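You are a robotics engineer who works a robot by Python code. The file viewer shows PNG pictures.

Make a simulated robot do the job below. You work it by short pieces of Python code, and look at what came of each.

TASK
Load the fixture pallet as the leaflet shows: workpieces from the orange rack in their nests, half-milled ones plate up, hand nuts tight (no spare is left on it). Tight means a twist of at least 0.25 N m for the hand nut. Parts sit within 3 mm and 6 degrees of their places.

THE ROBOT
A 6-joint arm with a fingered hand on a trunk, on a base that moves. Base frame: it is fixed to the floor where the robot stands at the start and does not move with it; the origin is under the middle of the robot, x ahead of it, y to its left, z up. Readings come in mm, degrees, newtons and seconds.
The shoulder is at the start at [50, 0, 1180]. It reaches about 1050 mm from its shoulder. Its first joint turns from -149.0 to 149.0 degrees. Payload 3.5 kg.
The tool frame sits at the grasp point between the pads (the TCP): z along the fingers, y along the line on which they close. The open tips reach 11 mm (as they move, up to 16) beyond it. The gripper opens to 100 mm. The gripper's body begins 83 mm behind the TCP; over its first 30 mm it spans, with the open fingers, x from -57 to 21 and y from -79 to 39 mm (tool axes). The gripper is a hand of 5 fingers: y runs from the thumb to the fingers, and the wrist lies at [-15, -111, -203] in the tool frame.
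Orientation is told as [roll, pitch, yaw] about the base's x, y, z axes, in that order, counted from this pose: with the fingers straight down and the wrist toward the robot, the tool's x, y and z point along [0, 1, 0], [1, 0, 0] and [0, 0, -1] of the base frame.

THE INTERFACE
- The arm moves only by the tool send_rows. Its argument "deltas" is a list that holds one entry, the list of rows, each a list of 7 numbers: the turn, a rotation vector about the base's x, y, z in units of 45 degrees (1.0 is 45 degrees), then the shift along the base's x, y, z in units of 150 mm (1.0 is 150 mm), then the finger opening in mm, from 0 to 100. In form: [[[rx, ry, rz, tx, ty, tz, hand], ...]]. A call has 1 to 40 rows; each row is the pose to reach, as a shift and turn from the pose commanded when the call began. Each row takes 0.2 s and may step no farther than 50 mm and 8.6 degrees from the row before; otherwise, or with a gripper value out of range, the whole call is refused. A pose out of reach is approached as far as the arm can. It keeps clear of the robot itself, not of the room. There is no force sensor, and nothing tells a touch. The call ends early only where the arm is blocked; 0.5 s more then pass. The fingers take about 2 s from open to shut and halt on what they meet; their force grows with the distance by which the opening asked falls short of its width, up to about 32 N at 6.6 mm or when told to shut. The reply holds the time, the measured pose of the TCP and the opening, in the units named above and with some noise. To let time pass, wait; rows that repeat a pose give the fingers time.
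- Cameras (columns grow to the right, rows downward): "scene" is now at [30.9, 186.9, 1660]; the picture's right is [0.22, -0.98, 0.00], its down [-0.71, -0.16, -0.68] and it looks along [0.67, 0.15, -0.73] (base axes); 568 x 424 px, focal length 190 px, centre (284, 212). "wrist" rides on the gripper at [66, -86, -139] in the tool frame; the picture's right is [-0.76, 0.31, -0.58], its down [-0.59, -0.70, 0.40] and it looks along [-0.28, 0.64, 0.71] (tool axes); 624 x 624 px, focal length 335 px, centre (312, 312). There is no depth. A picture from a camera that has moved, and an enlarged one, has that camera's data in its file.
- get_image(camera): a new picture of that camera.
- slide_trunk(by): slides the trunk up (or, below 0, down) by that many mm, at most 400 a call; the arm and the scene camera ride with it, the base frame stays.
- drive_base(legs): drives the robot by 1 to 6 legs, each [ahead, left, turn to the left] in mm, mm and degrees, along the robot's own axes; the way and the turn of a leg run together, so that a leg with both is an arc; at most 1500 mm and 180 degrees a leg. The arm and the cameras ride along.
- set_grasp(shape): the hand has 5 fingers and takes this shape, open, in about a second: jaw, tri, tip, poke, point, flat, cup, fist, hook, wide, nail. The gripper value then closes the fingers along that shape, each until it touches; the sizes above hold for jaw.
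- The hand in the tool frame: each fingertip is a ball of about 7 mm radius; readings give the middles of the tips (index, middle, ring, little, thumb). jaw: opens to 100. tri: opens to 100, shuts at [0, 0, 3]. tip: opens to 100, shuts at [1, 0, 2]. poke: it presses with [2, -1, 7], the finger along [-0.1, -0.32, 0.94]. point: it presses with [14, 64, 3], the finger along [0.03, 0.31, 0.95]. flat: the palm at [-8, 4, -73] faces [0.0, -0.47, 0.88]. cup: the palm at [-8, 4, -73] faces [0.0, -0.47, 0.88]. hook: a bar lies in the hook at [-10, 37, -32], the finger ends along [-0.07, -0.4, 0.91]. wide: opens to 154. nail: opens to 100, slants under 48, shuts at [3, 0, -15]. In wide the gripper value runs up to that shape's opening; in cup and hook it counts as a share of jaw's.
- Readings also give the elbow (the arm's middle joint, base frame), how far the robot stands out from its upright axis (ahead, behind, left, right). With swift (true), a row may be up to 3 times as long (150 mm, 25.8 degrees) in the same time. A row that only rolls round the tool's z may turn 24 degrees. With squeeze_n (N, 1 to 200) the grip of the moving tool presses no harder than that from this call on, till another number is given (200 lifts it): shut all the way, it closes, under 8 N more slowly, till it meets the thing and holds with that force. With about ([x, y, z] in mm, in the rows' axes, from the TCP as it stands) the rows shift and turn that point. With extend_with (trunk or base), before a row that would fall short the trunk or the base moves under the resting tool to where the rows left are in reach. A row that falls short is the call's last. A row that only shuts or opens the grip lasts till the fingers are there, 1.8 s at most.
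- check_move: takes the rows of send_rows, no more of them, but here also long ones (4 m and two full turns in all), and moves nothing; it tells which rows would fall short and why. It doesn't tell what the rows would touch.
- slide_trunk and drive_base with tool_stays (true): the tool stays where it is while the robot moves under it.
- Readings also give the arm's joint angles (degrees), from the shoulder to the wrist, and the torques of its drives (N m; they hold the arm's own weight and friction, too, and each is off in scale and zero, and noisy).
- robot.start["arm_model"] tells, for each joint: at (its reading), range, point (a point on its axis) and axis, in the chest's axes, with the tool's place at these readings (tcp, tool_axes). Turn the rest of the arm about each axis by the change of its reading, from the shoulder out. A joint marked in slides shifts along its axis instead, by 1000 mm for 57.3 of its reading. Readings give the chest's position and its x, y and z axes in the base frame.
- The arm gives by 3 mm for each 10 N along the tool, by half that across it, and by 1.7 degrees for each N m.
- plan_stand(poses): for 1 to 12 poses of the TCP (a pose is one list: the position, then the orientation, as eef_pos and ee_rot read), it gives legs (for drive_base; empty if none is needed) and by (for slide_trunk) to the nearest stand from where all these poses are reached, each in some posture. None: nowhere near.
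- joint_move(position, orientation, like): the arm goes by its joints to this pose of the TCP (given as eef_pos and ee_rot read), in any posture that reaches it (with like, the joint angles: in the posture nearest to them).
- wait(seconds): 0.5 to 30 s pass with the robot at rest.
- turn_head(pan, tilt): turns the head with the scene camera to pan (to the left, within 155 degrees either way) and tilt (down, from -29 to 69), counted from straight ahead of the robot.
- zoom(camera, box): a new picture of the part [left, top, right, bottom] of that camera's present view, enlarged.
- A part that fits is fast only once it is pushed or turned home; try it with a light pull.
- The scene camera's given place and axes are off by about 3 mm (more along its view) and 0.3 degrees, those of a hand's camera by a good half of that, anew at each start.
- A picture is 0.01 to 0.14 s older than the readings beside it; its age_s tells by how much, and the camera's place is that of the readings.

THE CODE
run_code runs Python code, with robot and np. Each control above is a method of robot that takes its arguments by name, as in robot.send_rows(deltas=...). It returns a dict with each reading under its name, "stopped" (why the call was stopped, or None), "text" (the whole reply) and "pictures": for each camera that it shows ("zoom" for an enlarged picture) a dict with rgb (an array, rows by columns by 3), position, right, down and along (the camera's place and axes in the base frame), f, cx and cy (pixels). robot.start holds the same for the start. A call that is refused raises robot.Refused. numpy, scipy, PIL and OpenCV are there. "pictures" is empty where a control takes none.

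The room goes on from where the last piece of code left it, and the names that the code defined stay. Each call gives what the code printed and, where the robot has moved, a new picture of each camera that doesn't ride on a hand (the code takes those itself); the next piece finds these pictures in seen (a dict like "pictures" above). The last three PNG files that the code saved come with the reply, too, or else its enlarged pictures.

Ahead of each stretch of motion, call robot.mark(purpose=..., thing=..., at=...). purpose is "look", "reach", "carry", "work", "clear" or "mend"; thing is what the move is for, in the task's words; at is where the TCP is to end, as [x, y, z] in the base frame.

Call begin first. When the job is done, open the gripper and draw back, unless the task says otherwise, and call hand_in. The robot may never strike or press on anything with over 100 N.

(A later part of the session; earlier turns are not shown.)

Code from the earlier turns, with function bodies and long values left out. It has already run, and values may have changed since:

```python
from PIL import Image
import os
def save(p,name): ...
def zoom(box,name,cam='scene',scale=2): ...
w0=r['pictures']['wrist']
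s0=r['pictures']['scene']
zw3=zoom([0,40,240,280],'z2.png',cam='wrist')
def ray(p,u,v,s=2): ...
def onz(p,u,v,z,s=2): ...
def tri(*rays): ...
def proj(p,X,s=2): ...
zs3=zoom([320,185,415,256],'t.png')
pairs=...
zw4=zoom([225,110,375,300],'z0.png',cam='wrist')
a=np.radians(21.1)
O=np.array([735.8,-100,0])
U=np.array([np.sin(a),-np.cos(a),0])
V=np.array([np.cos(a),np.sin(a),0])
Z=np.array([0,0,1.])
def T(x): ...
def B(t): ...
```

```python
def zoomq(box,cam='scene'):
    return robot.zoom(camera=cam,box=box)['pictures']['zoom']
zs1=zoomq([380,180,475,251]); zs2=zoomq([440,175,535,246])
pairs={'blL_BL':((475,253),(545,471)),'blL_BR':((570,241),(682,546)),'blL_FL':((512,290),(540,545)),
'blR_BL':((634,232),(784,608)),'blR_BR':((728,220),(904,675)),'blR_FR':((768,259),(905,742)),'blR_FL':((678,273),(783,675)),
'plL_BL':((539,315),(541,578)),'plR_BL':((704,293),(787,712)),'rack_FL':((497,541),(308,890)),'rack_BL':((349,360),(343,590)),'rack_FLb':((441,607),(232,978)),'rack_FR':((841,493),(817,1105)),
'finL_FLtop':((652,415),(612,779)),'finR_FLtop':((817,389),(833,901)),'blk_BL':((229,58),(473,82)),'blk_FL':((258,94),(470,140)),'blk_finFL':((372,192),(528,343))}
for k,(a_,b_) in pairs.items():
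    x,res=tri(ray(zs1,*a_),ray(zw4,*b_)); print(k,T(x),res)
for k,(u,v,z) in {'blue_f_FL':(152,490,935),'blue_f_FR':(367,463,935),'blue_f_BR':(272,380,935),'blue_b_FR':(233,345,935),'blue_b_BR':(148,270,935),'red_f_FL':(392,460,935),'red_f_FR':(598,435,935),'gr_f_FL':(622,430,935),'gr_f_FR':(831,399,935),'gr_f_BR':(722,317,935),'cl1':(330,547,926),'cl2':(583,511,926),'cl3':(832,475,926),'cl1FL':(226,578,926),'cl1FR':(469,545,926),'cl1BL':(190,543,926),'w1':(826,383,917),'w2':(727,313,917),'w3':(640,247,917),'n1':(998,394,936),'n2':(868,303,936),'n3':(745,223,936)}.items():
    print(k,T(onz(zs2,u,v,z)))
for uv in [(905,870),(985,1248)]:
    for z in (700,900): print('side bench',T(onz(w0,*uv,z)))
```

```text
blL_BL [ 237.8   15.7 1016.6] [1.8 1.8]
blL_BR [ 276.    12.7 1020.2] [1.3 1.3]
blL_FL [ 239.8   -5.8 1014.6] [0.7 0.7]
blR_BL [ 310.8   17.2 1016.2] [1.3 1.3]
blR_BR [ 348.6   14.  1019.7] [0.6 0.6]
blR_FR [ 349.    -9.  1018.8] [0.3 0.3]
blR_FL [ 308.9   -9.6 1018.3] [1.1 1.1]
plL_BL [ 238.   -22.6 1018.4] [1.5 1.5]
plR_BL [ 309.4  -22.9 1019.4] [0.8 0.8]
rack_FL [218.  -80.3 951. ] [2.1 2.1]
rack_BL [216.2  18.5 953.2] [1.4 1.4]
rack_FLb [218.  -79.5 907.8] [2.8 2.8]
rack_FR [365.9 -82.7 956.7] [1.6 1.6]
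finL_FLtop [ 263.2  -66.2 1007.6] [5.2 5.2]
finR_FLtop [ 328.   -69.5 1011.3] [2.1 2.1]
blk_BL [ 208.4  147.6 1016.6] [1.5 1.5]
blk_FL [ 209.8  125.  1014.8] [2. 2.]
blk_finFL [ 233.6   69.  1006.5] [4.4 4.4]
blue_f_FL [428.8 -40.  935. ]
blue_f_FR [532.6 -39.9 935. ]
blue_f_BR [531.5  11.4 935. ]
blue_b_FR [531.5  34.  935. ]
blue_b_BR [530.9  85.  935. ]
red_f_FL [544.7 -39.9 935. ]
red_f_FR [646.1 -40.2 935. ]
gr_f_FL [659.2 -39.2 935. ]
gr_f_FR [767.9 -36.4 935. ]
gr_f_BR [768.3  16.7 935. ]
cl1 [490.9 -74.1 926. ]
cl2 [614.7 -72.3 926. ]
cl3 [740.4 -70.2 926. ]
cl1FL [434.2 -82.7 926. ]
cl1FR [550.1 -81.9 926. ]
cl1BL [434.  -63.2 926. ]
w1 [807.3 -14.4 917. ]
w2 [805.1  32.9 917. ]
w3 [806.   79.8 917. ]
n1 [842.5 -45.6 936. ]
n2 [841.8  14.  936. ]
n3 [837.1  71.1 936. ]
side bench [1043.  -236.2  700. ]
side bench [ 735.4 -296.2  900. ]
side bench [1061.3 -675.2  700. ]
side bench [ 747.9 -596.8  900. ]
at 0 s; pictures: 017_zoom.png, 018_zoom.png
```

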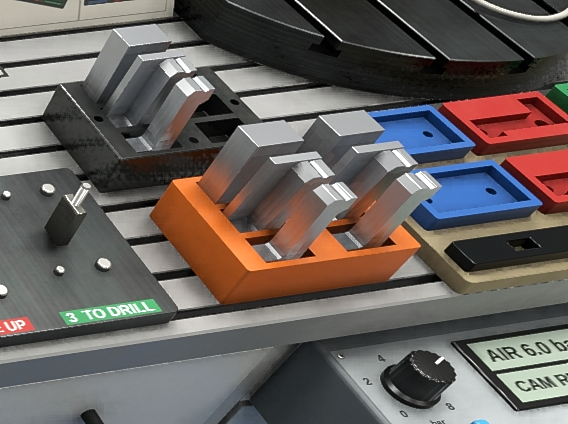

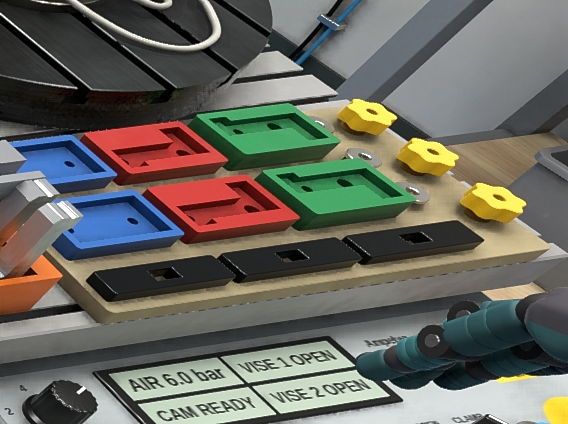

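```python
from scipy.spatial.transform import Rotation as Rot
from scipy.optimize import least_squares
R0=np.array([[0,1,0],[1,0,0],[0,0,-1.]]).T   # columns tool x,y,z
def rpy2R(rpy): return Rot.from_euler('xyz',rpy,degrees=True).as_matrix()@R0
def R2rpy(R): return Rot.from_matrix(R@R0.T).as_euler('xyz',degrees=True)
am=robot.start['arm_model']
def fk(q):
    p=np.array(am['tcp']); R=np.array(am['tool_axes']).T
    for i in [6,5,4,3,1,0]:
        ax=np.array(am['axis'][i]); ax=ax/np.linalg.norm(ax); d=q[i]-am['at'][i]
        if am['slides'][i]: p=p+ax*d*1000/57.3
        else:
            r=Rot.from_rotvec(ax*np.radians(d)).as_matrix(); c=np.array(am['point'][i]); p=c+r@(p-c); R=r@R
    return p,R
WR=np.array([-15,-111,-203.]); AX=np.array([0,0.6,0.8])
def quick(pt,Rt,sh):
    # table frame; returns boom length, j2, |j6|
    w=pt+Rt@WR; b=w-sh; L=np.linalg.norm(b); b/=L
    return L, 90+np.degrees(np.arcsin(b[2])), np.degrees(np.arccos(b@(Rt@AX)))
def RT(y,z):
    y=np.array(y,float); z=np.array(z,float); z/=np.linalg.norm(z); y=y-z*(y@z); y/=np.linalg.norm(y); return np.stack([np.cross(y,z),y,z],1)
def keyposes(a):
    s,c=np.sin(np.radians(a)),np.cos(np.radians(a))
    dn=RT([0,1,0],[0,0,-1])
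    K={'nest_pick_near':([480,-14,930],dn),'nest_pick_far':([713,60,930],dn),'nest_pl_b':([-110,43,930],dn),'nest_pl_g':([110,-43,930],dn),
    'halfL':([258,-26,1005],RT([-1,0,0],[0,-s,-c])),'halfR':([329,-26,1005],RT([-1,0,0],[0,-s,-c])),'halfL_up':([258,-26,1060],RT([-1,0,0],[0,-s,-c])),
    'half_pl':([-30,43,945],RT([0,1,0],[c,0,-s])),'blank_pl':([-140,43,945],RT([0,1,0],[c,0,-s])),
    'fin':([329,-60,1005],RT([1,0,0],[0,s,-c])),'clamp_pick':([490,-74,925],dn),'clamp_pl':([-110,0,955],RT([-1,0,0],[0,0,-1])),'clamp_pl2':([-110,0,955],RT([1,0,0],[0,0,-1])),'nut':([840,71,930],dn)}
    return K
for sh in ([345,-620,1215],[420,-600,1215],[420,-660,1215],[480,-560,1215]):
  print(sh)
  for a_ in (45,):
    for k,(p,R) in keyposes(a_).items(): print('  ',k,np.array(quick(np.array(p,float),R,np.array(sh,float))),end=';')
    print()
print(np.linalg.norm(np.array(am['point'][5])-np.array(am['point'][1])))
```

```text
[345, -620, 1215]
   nest_pick_near [523.7  81.   46.2];   nest_pick_far [690.8  83.2  53.9];   nest_pl_b [710.7  83.4  56.1];   nest_pl_g [521.8  81.   48.6];   halfL [752.5  84.1 121.6];   halfR [758.1  84.2 125.2];   halfL_up [748.9  88.3 124.6];   half_pl [759.   81.2  81.7];   blank_pl [836.6  82.   86.8];   fin [432.2  79.7  62.9];   clamp_pick [471.6  79.4  45.5];   clamp_pl [724.4  85.5  69.6];   clamp_pl2 [830.4  86.1 110.7];   nut [776.7  83.9  57.8];
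[420, -600, 1215]
   nest_pick_near [487.8  80.3  44.1];   nest_pick_far [634.8  82.6  51.5];   nest_pl_b [745.   83.7  58.9];   nest_pl_g [541.   81.3  52. ];   halfL [734.   84.  117.4];   halfR [732.5  84.  121.3];   halfL_up [730.3  88.3 120.3];   half_pl [797.7  81.6  86. ];   blank_pl [881.3  82.4  90.5];   fin [442.3  80.   71.5];   clamp_pick [432.5  78.4  42.5];   clamp_pl [746.3  85.6  66.6];   clamp_pl2 [869.7  86.2 112.9];   nut [713.8  83.4  55.8];
[420, -660, 1215]
   nest_pick_near [546.4  81.4  45. ];   nest_pick_far [687.4  83.1  51.2];   nest_pl_b [788.9  84.   57.8];   nest_pl_g [591.4  82.   51.4];   halfL [793.5  84.4 117.9];   halfR [792.2  84.4 121.5];   halfL_up [790.1  88.4 120.6];   half_pl [838.9  82.1  83.8];   blank_pl [918.7  82.8  88.2];   fin [495.5  81.1  69.4];   clamp_pick [490.3  79.8  43.7];   clamp_pl [796.5  85.9  68.1];   clamp_pl2 [911.1  86.4 111.8];   nut [761.8  83.8  54.9];
[480, -560, 1215]
   nest_pick_near [442.9  79.3  42.5];   nest_pick_far [572.1  81.8  49.6];   nest_pl_b [761.2  83.8  61.7];   nest_pl_g [545.5  81.4  55.5];   halfL [701.3  83.7 113.5];   halfR [693.6  83.6 117.6];   halfL_up [697.4  88.2 116.4];   half_pl [817.8  81.9  90.2];   blank_pl [906.9  82.7  94.1];   fin [440.7  79.9  79.3];   clamp_pick [385.8  77.   40.2];   clamp_pl [750.5  85.6  63.7];   clamp_pl2 [889.8  86.3 114.9];   nut [646.3  82.7  54.3];
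536.7760240547262
at 0 s; pictures: none, as the robot has not moved
```

```python
tgt=B(np.array([345,-720,0.]))
th=np.radians(21.1)
M=np.array([[np.sin(th),-(1-np.cos(th))],[1-np.cos(th),np.sin(th)]])/th
leg=np.linalg.solve(M,tgt[:2]); print(tgt,leg)
robot.mark(purpose='reach',thing='blue nest',at=[round(x) for x in B(np.array([727,-272,1195.]))])
r=robot.drive_base(legs=[[float(leg[0]),float(leg[1]),21.1]])
print(r['text'])
```

```text
[ 188.3 -681.1    0. ] [  60.7 -708. ]
clock: 4.0
eef_pos: [748.6, -875.9, 1196.3]
ee_rot: [-0.1, 0.0, 21.5]
finger_gap: 99.9
shape: jaw
fingertips: [[5.9, 55.1, 1.1], [-11.1, 56.3, 4.9], [-28.3, 56.8, 0.0], [-43.0, 52.8, -20.2], [0.6, -57.6, 2.7]]
joint angles: [54.1, 114.0, 0.0, 3.3, 29.2, -90.1, -47.7]
joint torques: [0.38, 13.57, 1.99, 11.79, 0.62, 0.31, 0.03]
elbow: [575.1, -881.2, 1357.7]
trunk travel left (down, up): [-675.0, 35.0]
robot x, y, heading: [189.6, -687.5, 21.6]
stands out: [519.0, 310.0, 310.0, 449.0]
chest position: [190.3, -685.2, 1179.2]
chest axes: [[0.9302, 0.3671, 0.0012], [-0.3671, 0.9302, -0.0001], [-0.0011, -0.0004, 1.0]]
head pan, tilt: [12.5, 46.9]
at 4 s; pictures: scene
```

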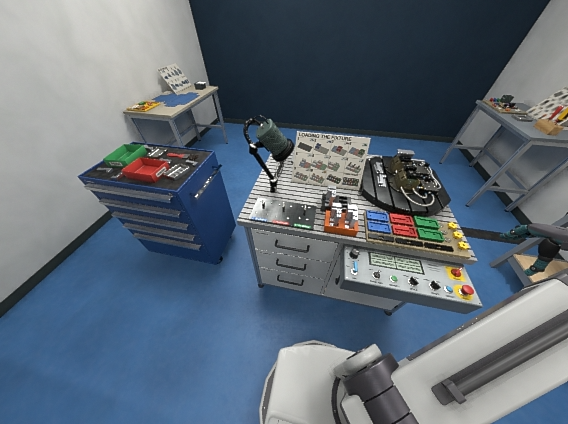

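```python
s1=seen['scene']; print({k:v for k,v in s1.items() if k!='rgb'})
L1=zoom([285,125,380,196],'z0.png',scale=3)
P1=zoom([240,175,335,246],'z1.png')
r=robot.get_image(camera='wrist'); w1=r['pictures']['wrist']
Image.fromarray(w1['rgb']).resize((1248,1248),Image.LANCZOS).save('z2.png')
```

```text
{'position': array([ 151.5, -499.4, 1659.9]), 'right': array([ 0.6, -0.8,  0. ]), 'down': array([-0.6, -0.4, -0.7]), 'along': array([ 0.6,  0.4, -0.7]), 'f': 190.5, 'cx': 284.0, 'cy': 212.0, 'age_s': 0.049}
at 4 s; pictures: z0.png, z1.png, z2.png
```

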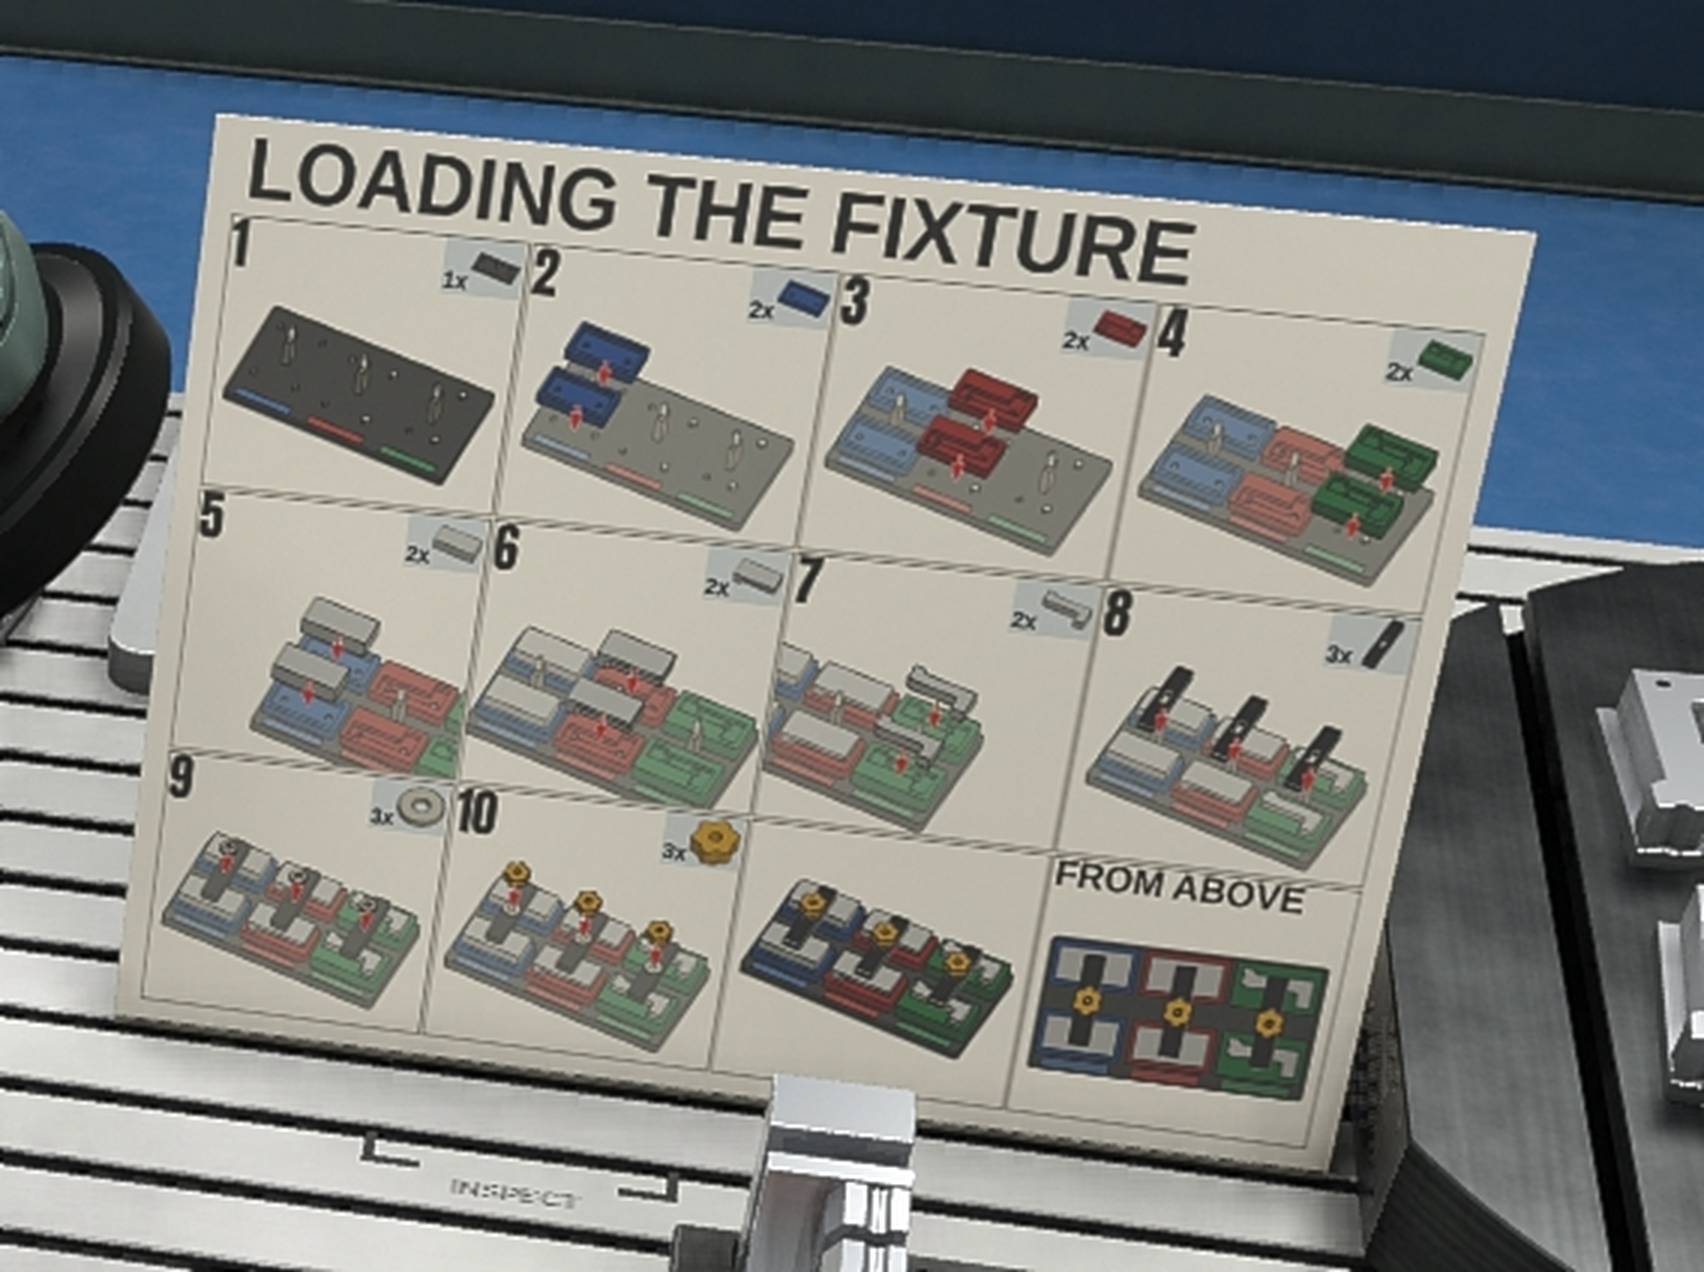

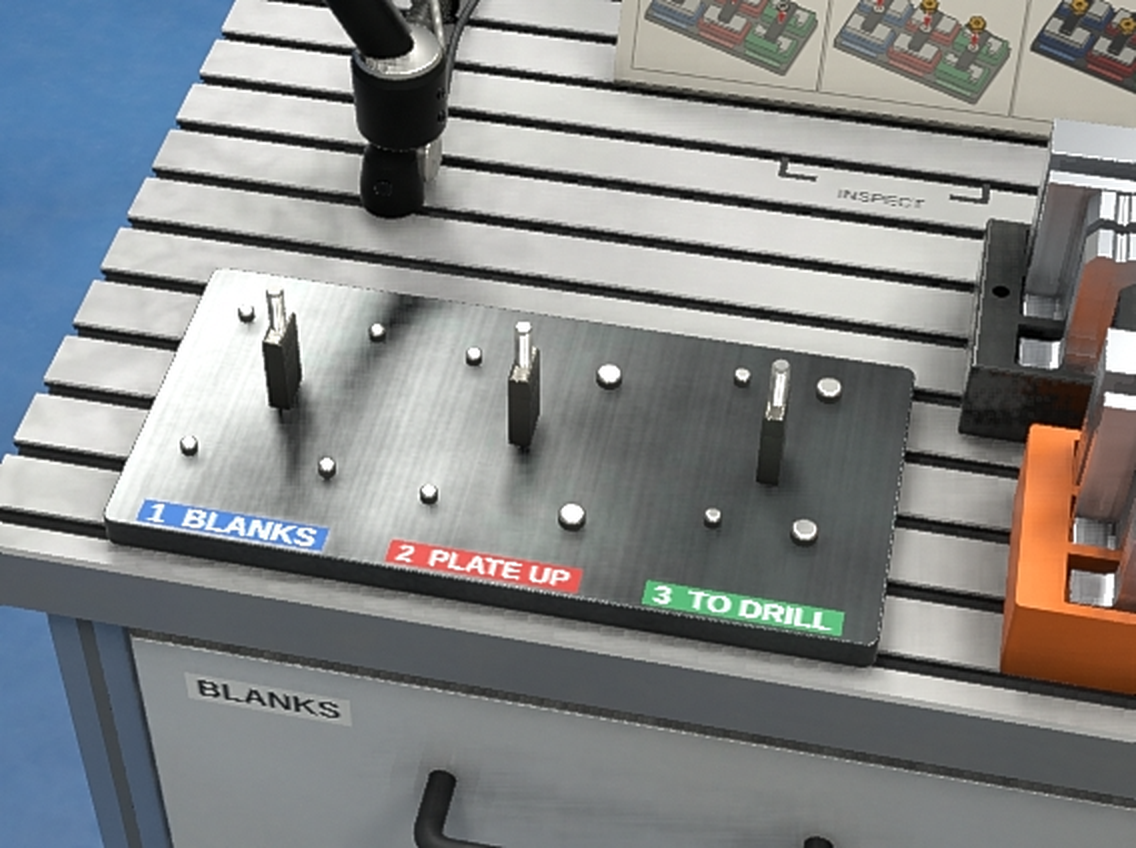

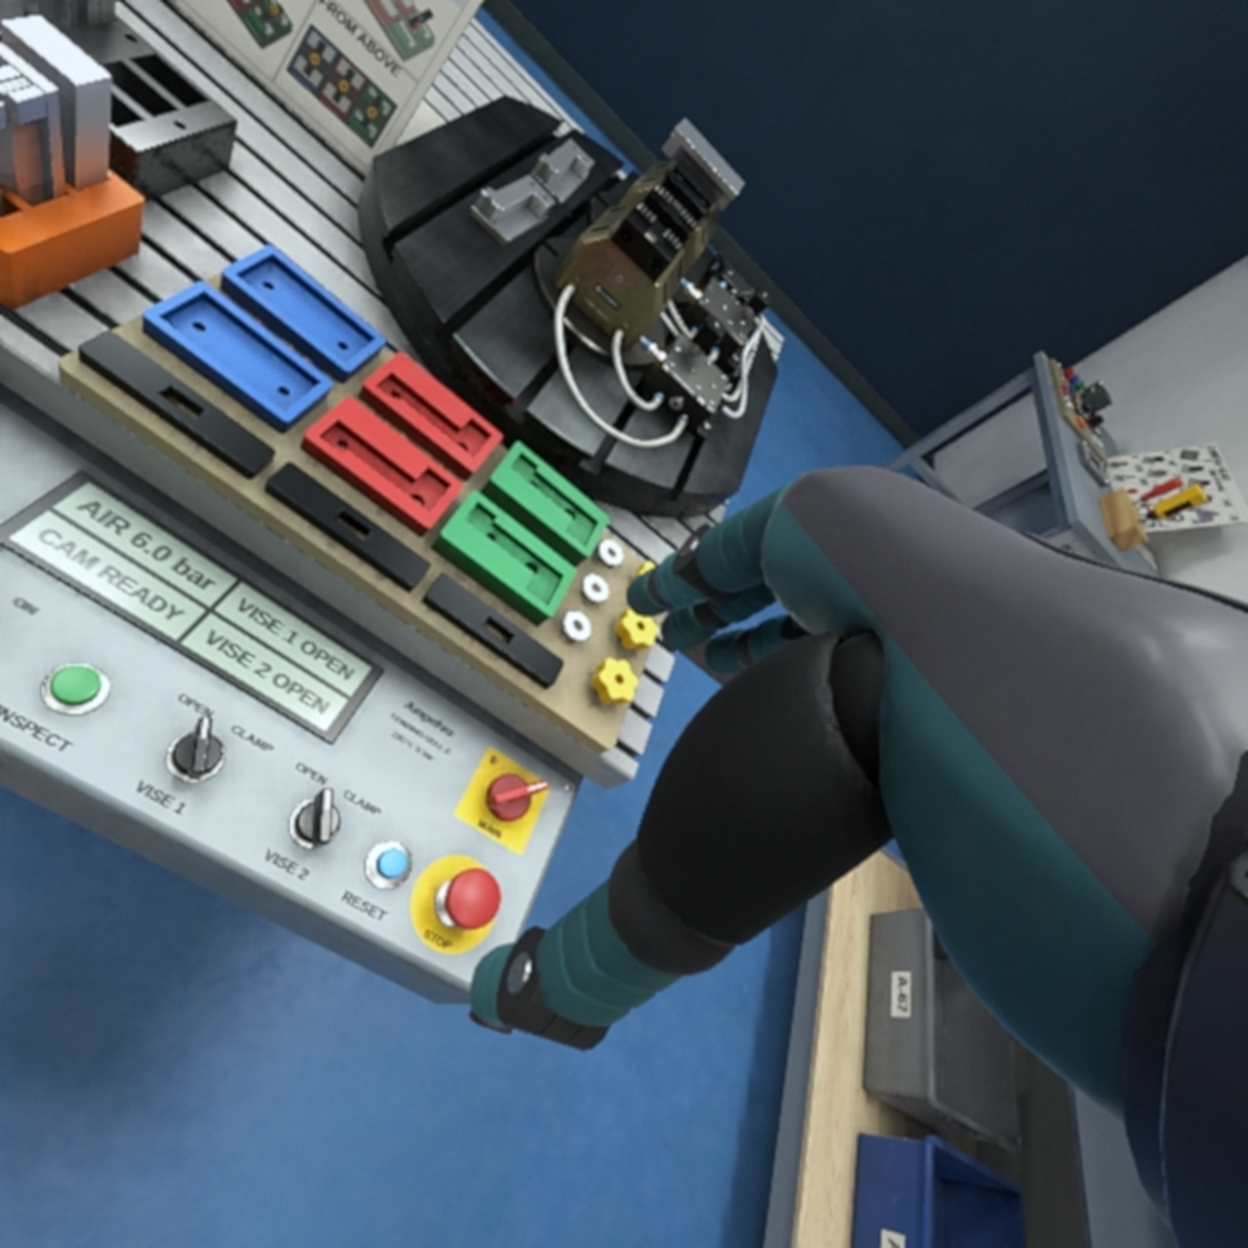

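```python
np.set_printoptions(precision=2,suppress=True,linewidth=170)
W1a=zoom([60,110,220,270],'z0.png',cam='wrist')
W1b=zoom([140,160,320,340],'z1.png',cam='wrist')
W1c=zoom([200,240,340,380],'z2.png',cam='wrist')
for p in (w1,W1a,W1b,W1c,s1,L1,P1): print(p['position'],p['along']*100,p['right']*100)
print(robot.get_image(camera='wrist').keys())
print(robot.get_image(camera='wrist')['text'])
```

```text
[ 644.2 -847.3 1334.2] [ 70.2   -2.68 -71.17] [ 56.28 -59.15  57.74]
[ 644.2 -847.3 1334.2] [ 70.2   -2.68 -71.17] [ 56.28 -59.15  57.74]
[ 644.2 -847.3 1334.2] [ 70.2   -2.68 -71.17] [ 56.28 -59.15  57.74]
[ 644.2 -847.3 1334.2] [ 70.2   -2.68 -71.17] [ 56.28 -59.15  57.74]
[ 151.5 -499.4 1659.9] [ 56.66  38.22 -73.  ] [ 55.95 -82.88   0.03]
[ 151.5 -499.4 1659.9] [ 56.66  38.22 -73.  ] [ 55.95 -82.88   0.03]
[ 151.5 -499.4 1659.9] [ 56.66  38.22 -73.  ] [ 55.95 -82.88   0.03]
dict_keys(['stopped', 'text', 'taken', 'pictures'])
taken
at 4 s; pictures: z0.png, z1.png, z2.png
```

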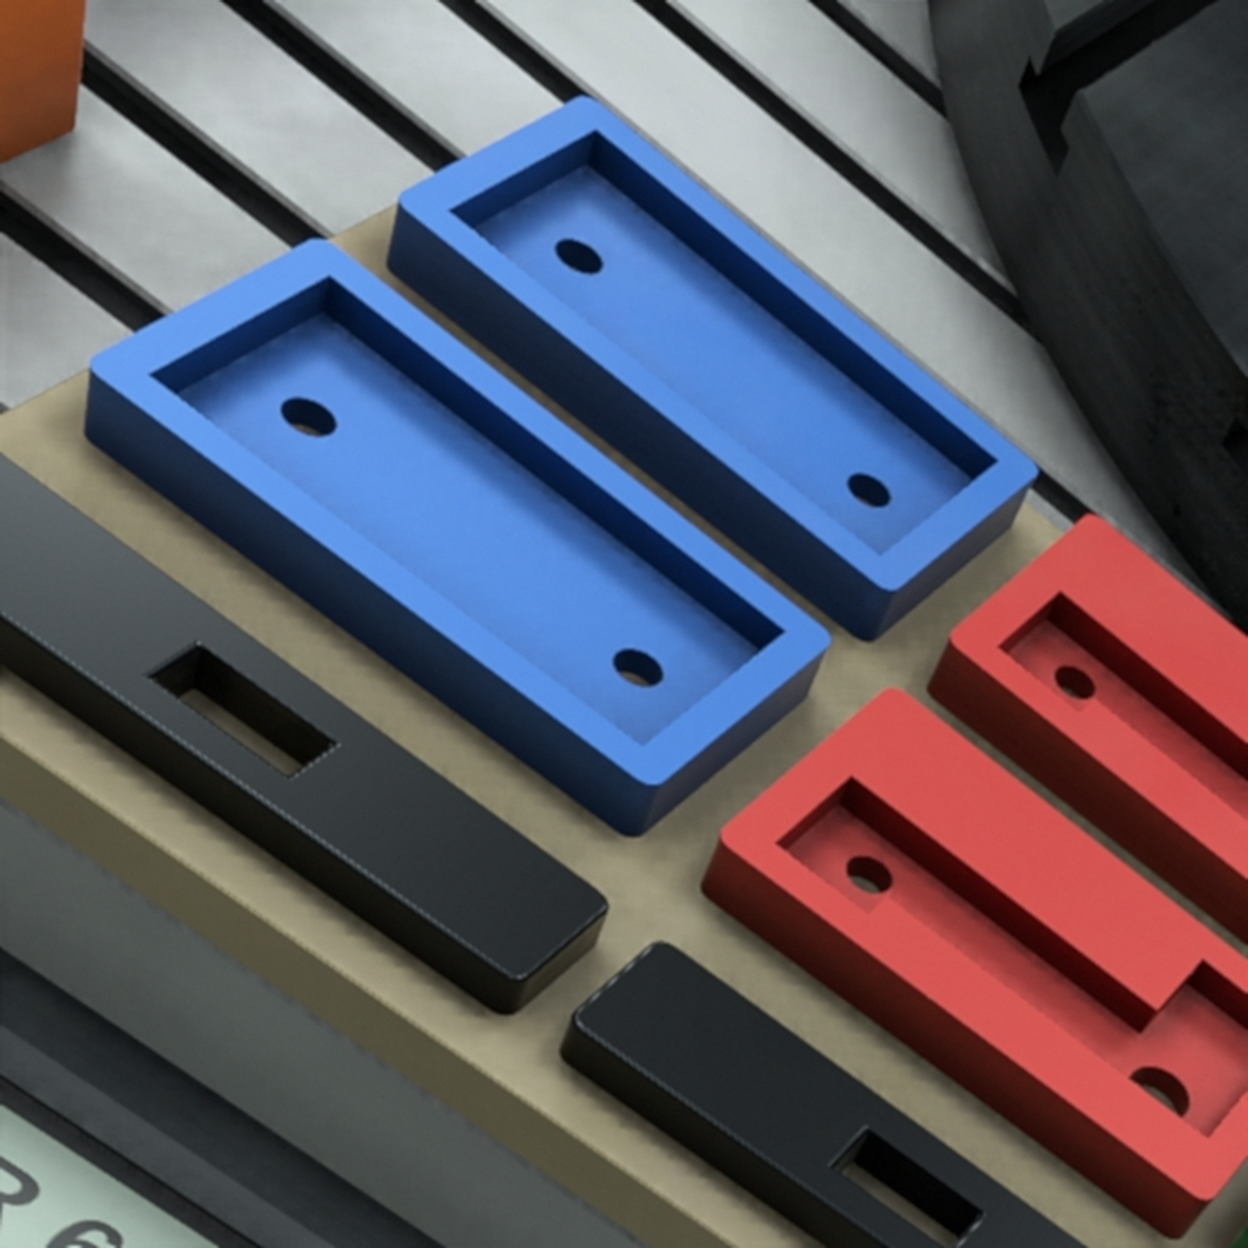

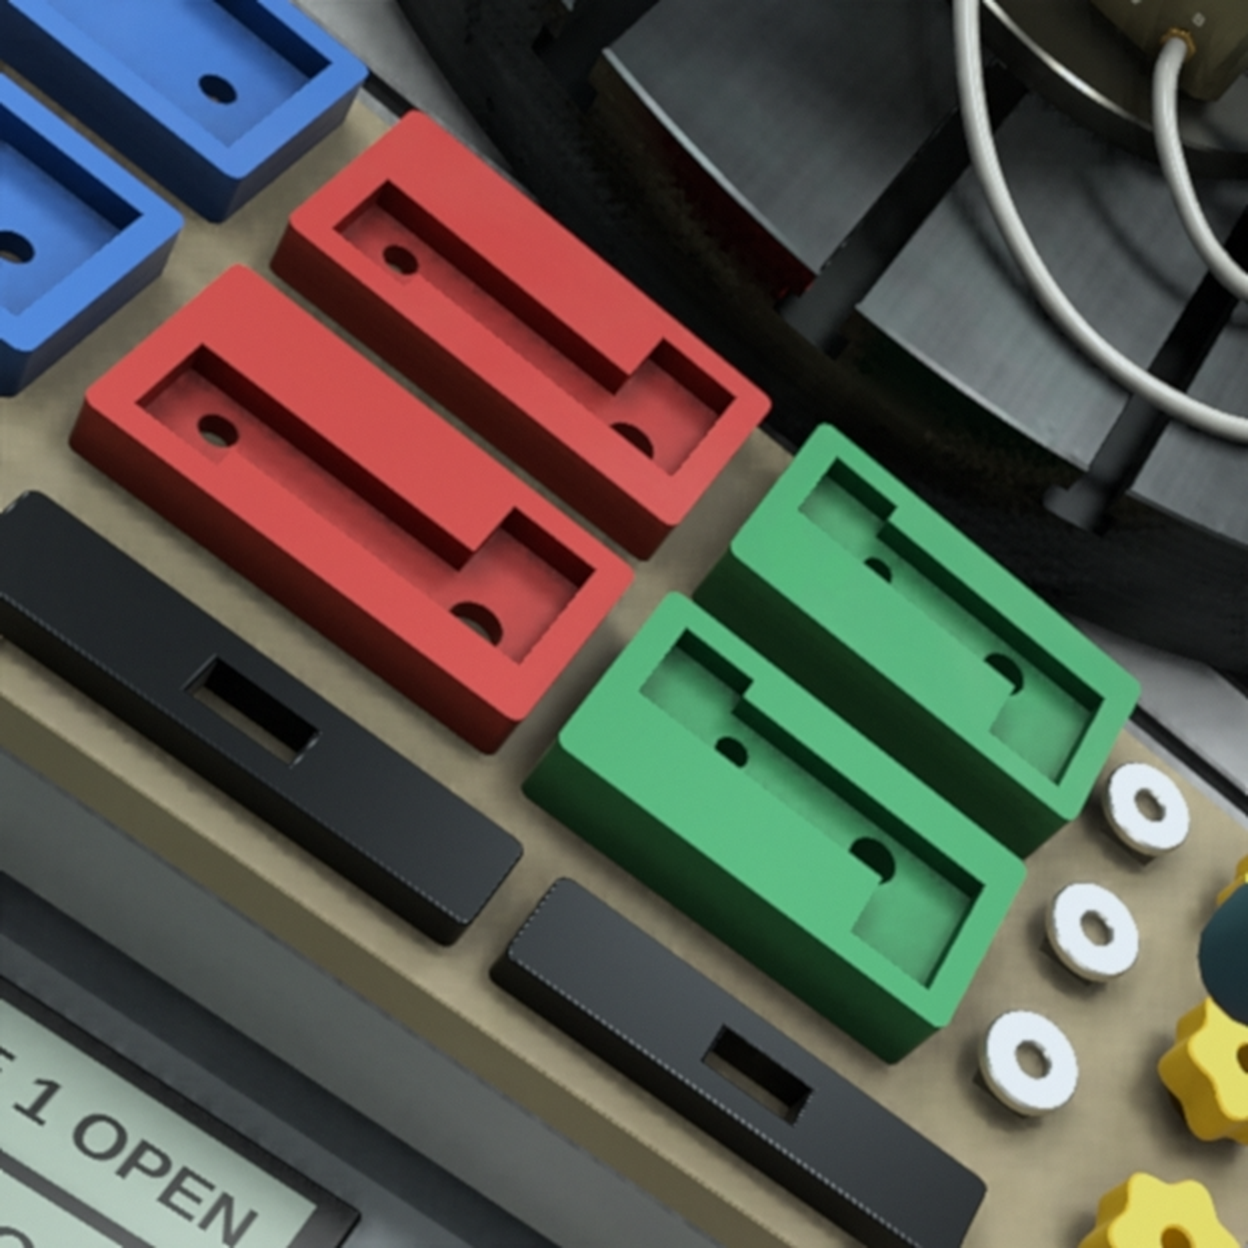

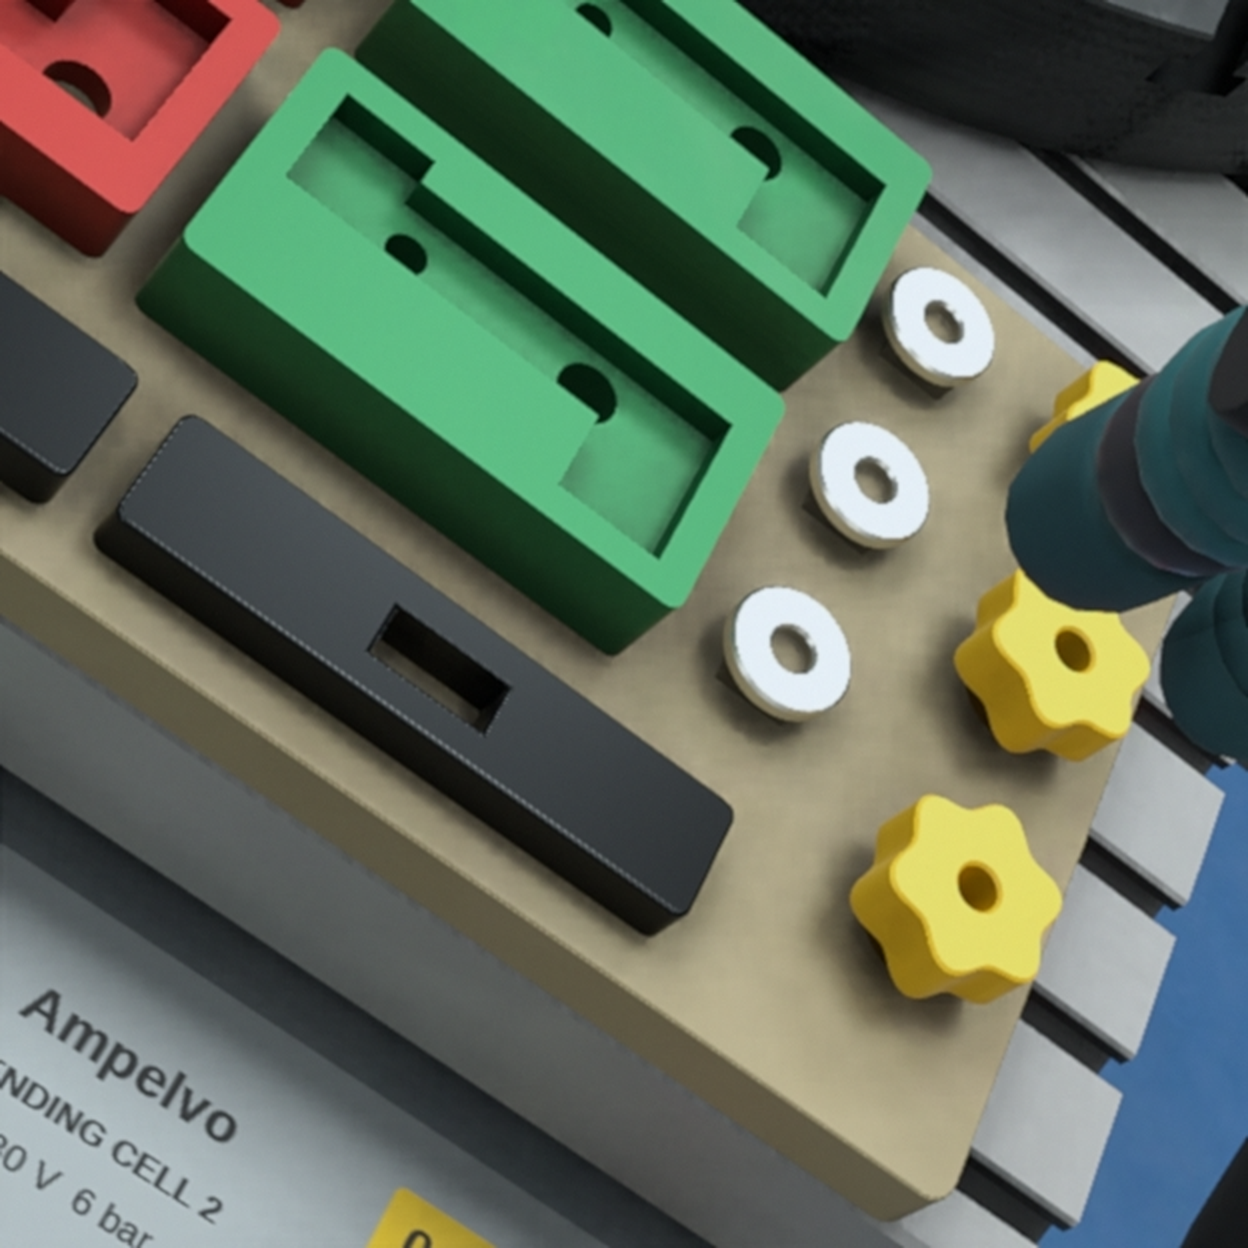

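```python
S1a=zoom([360,195,455,266],'z0.png',scale=3)
S1b=zoom([400,195,495,266],'z1.png',scale=3)
S1c=zoom([295,175,390,246],'z2.png',scale=3)
```

```text
at 4 s; pictures: z0.png, z1.png, z2.png
```

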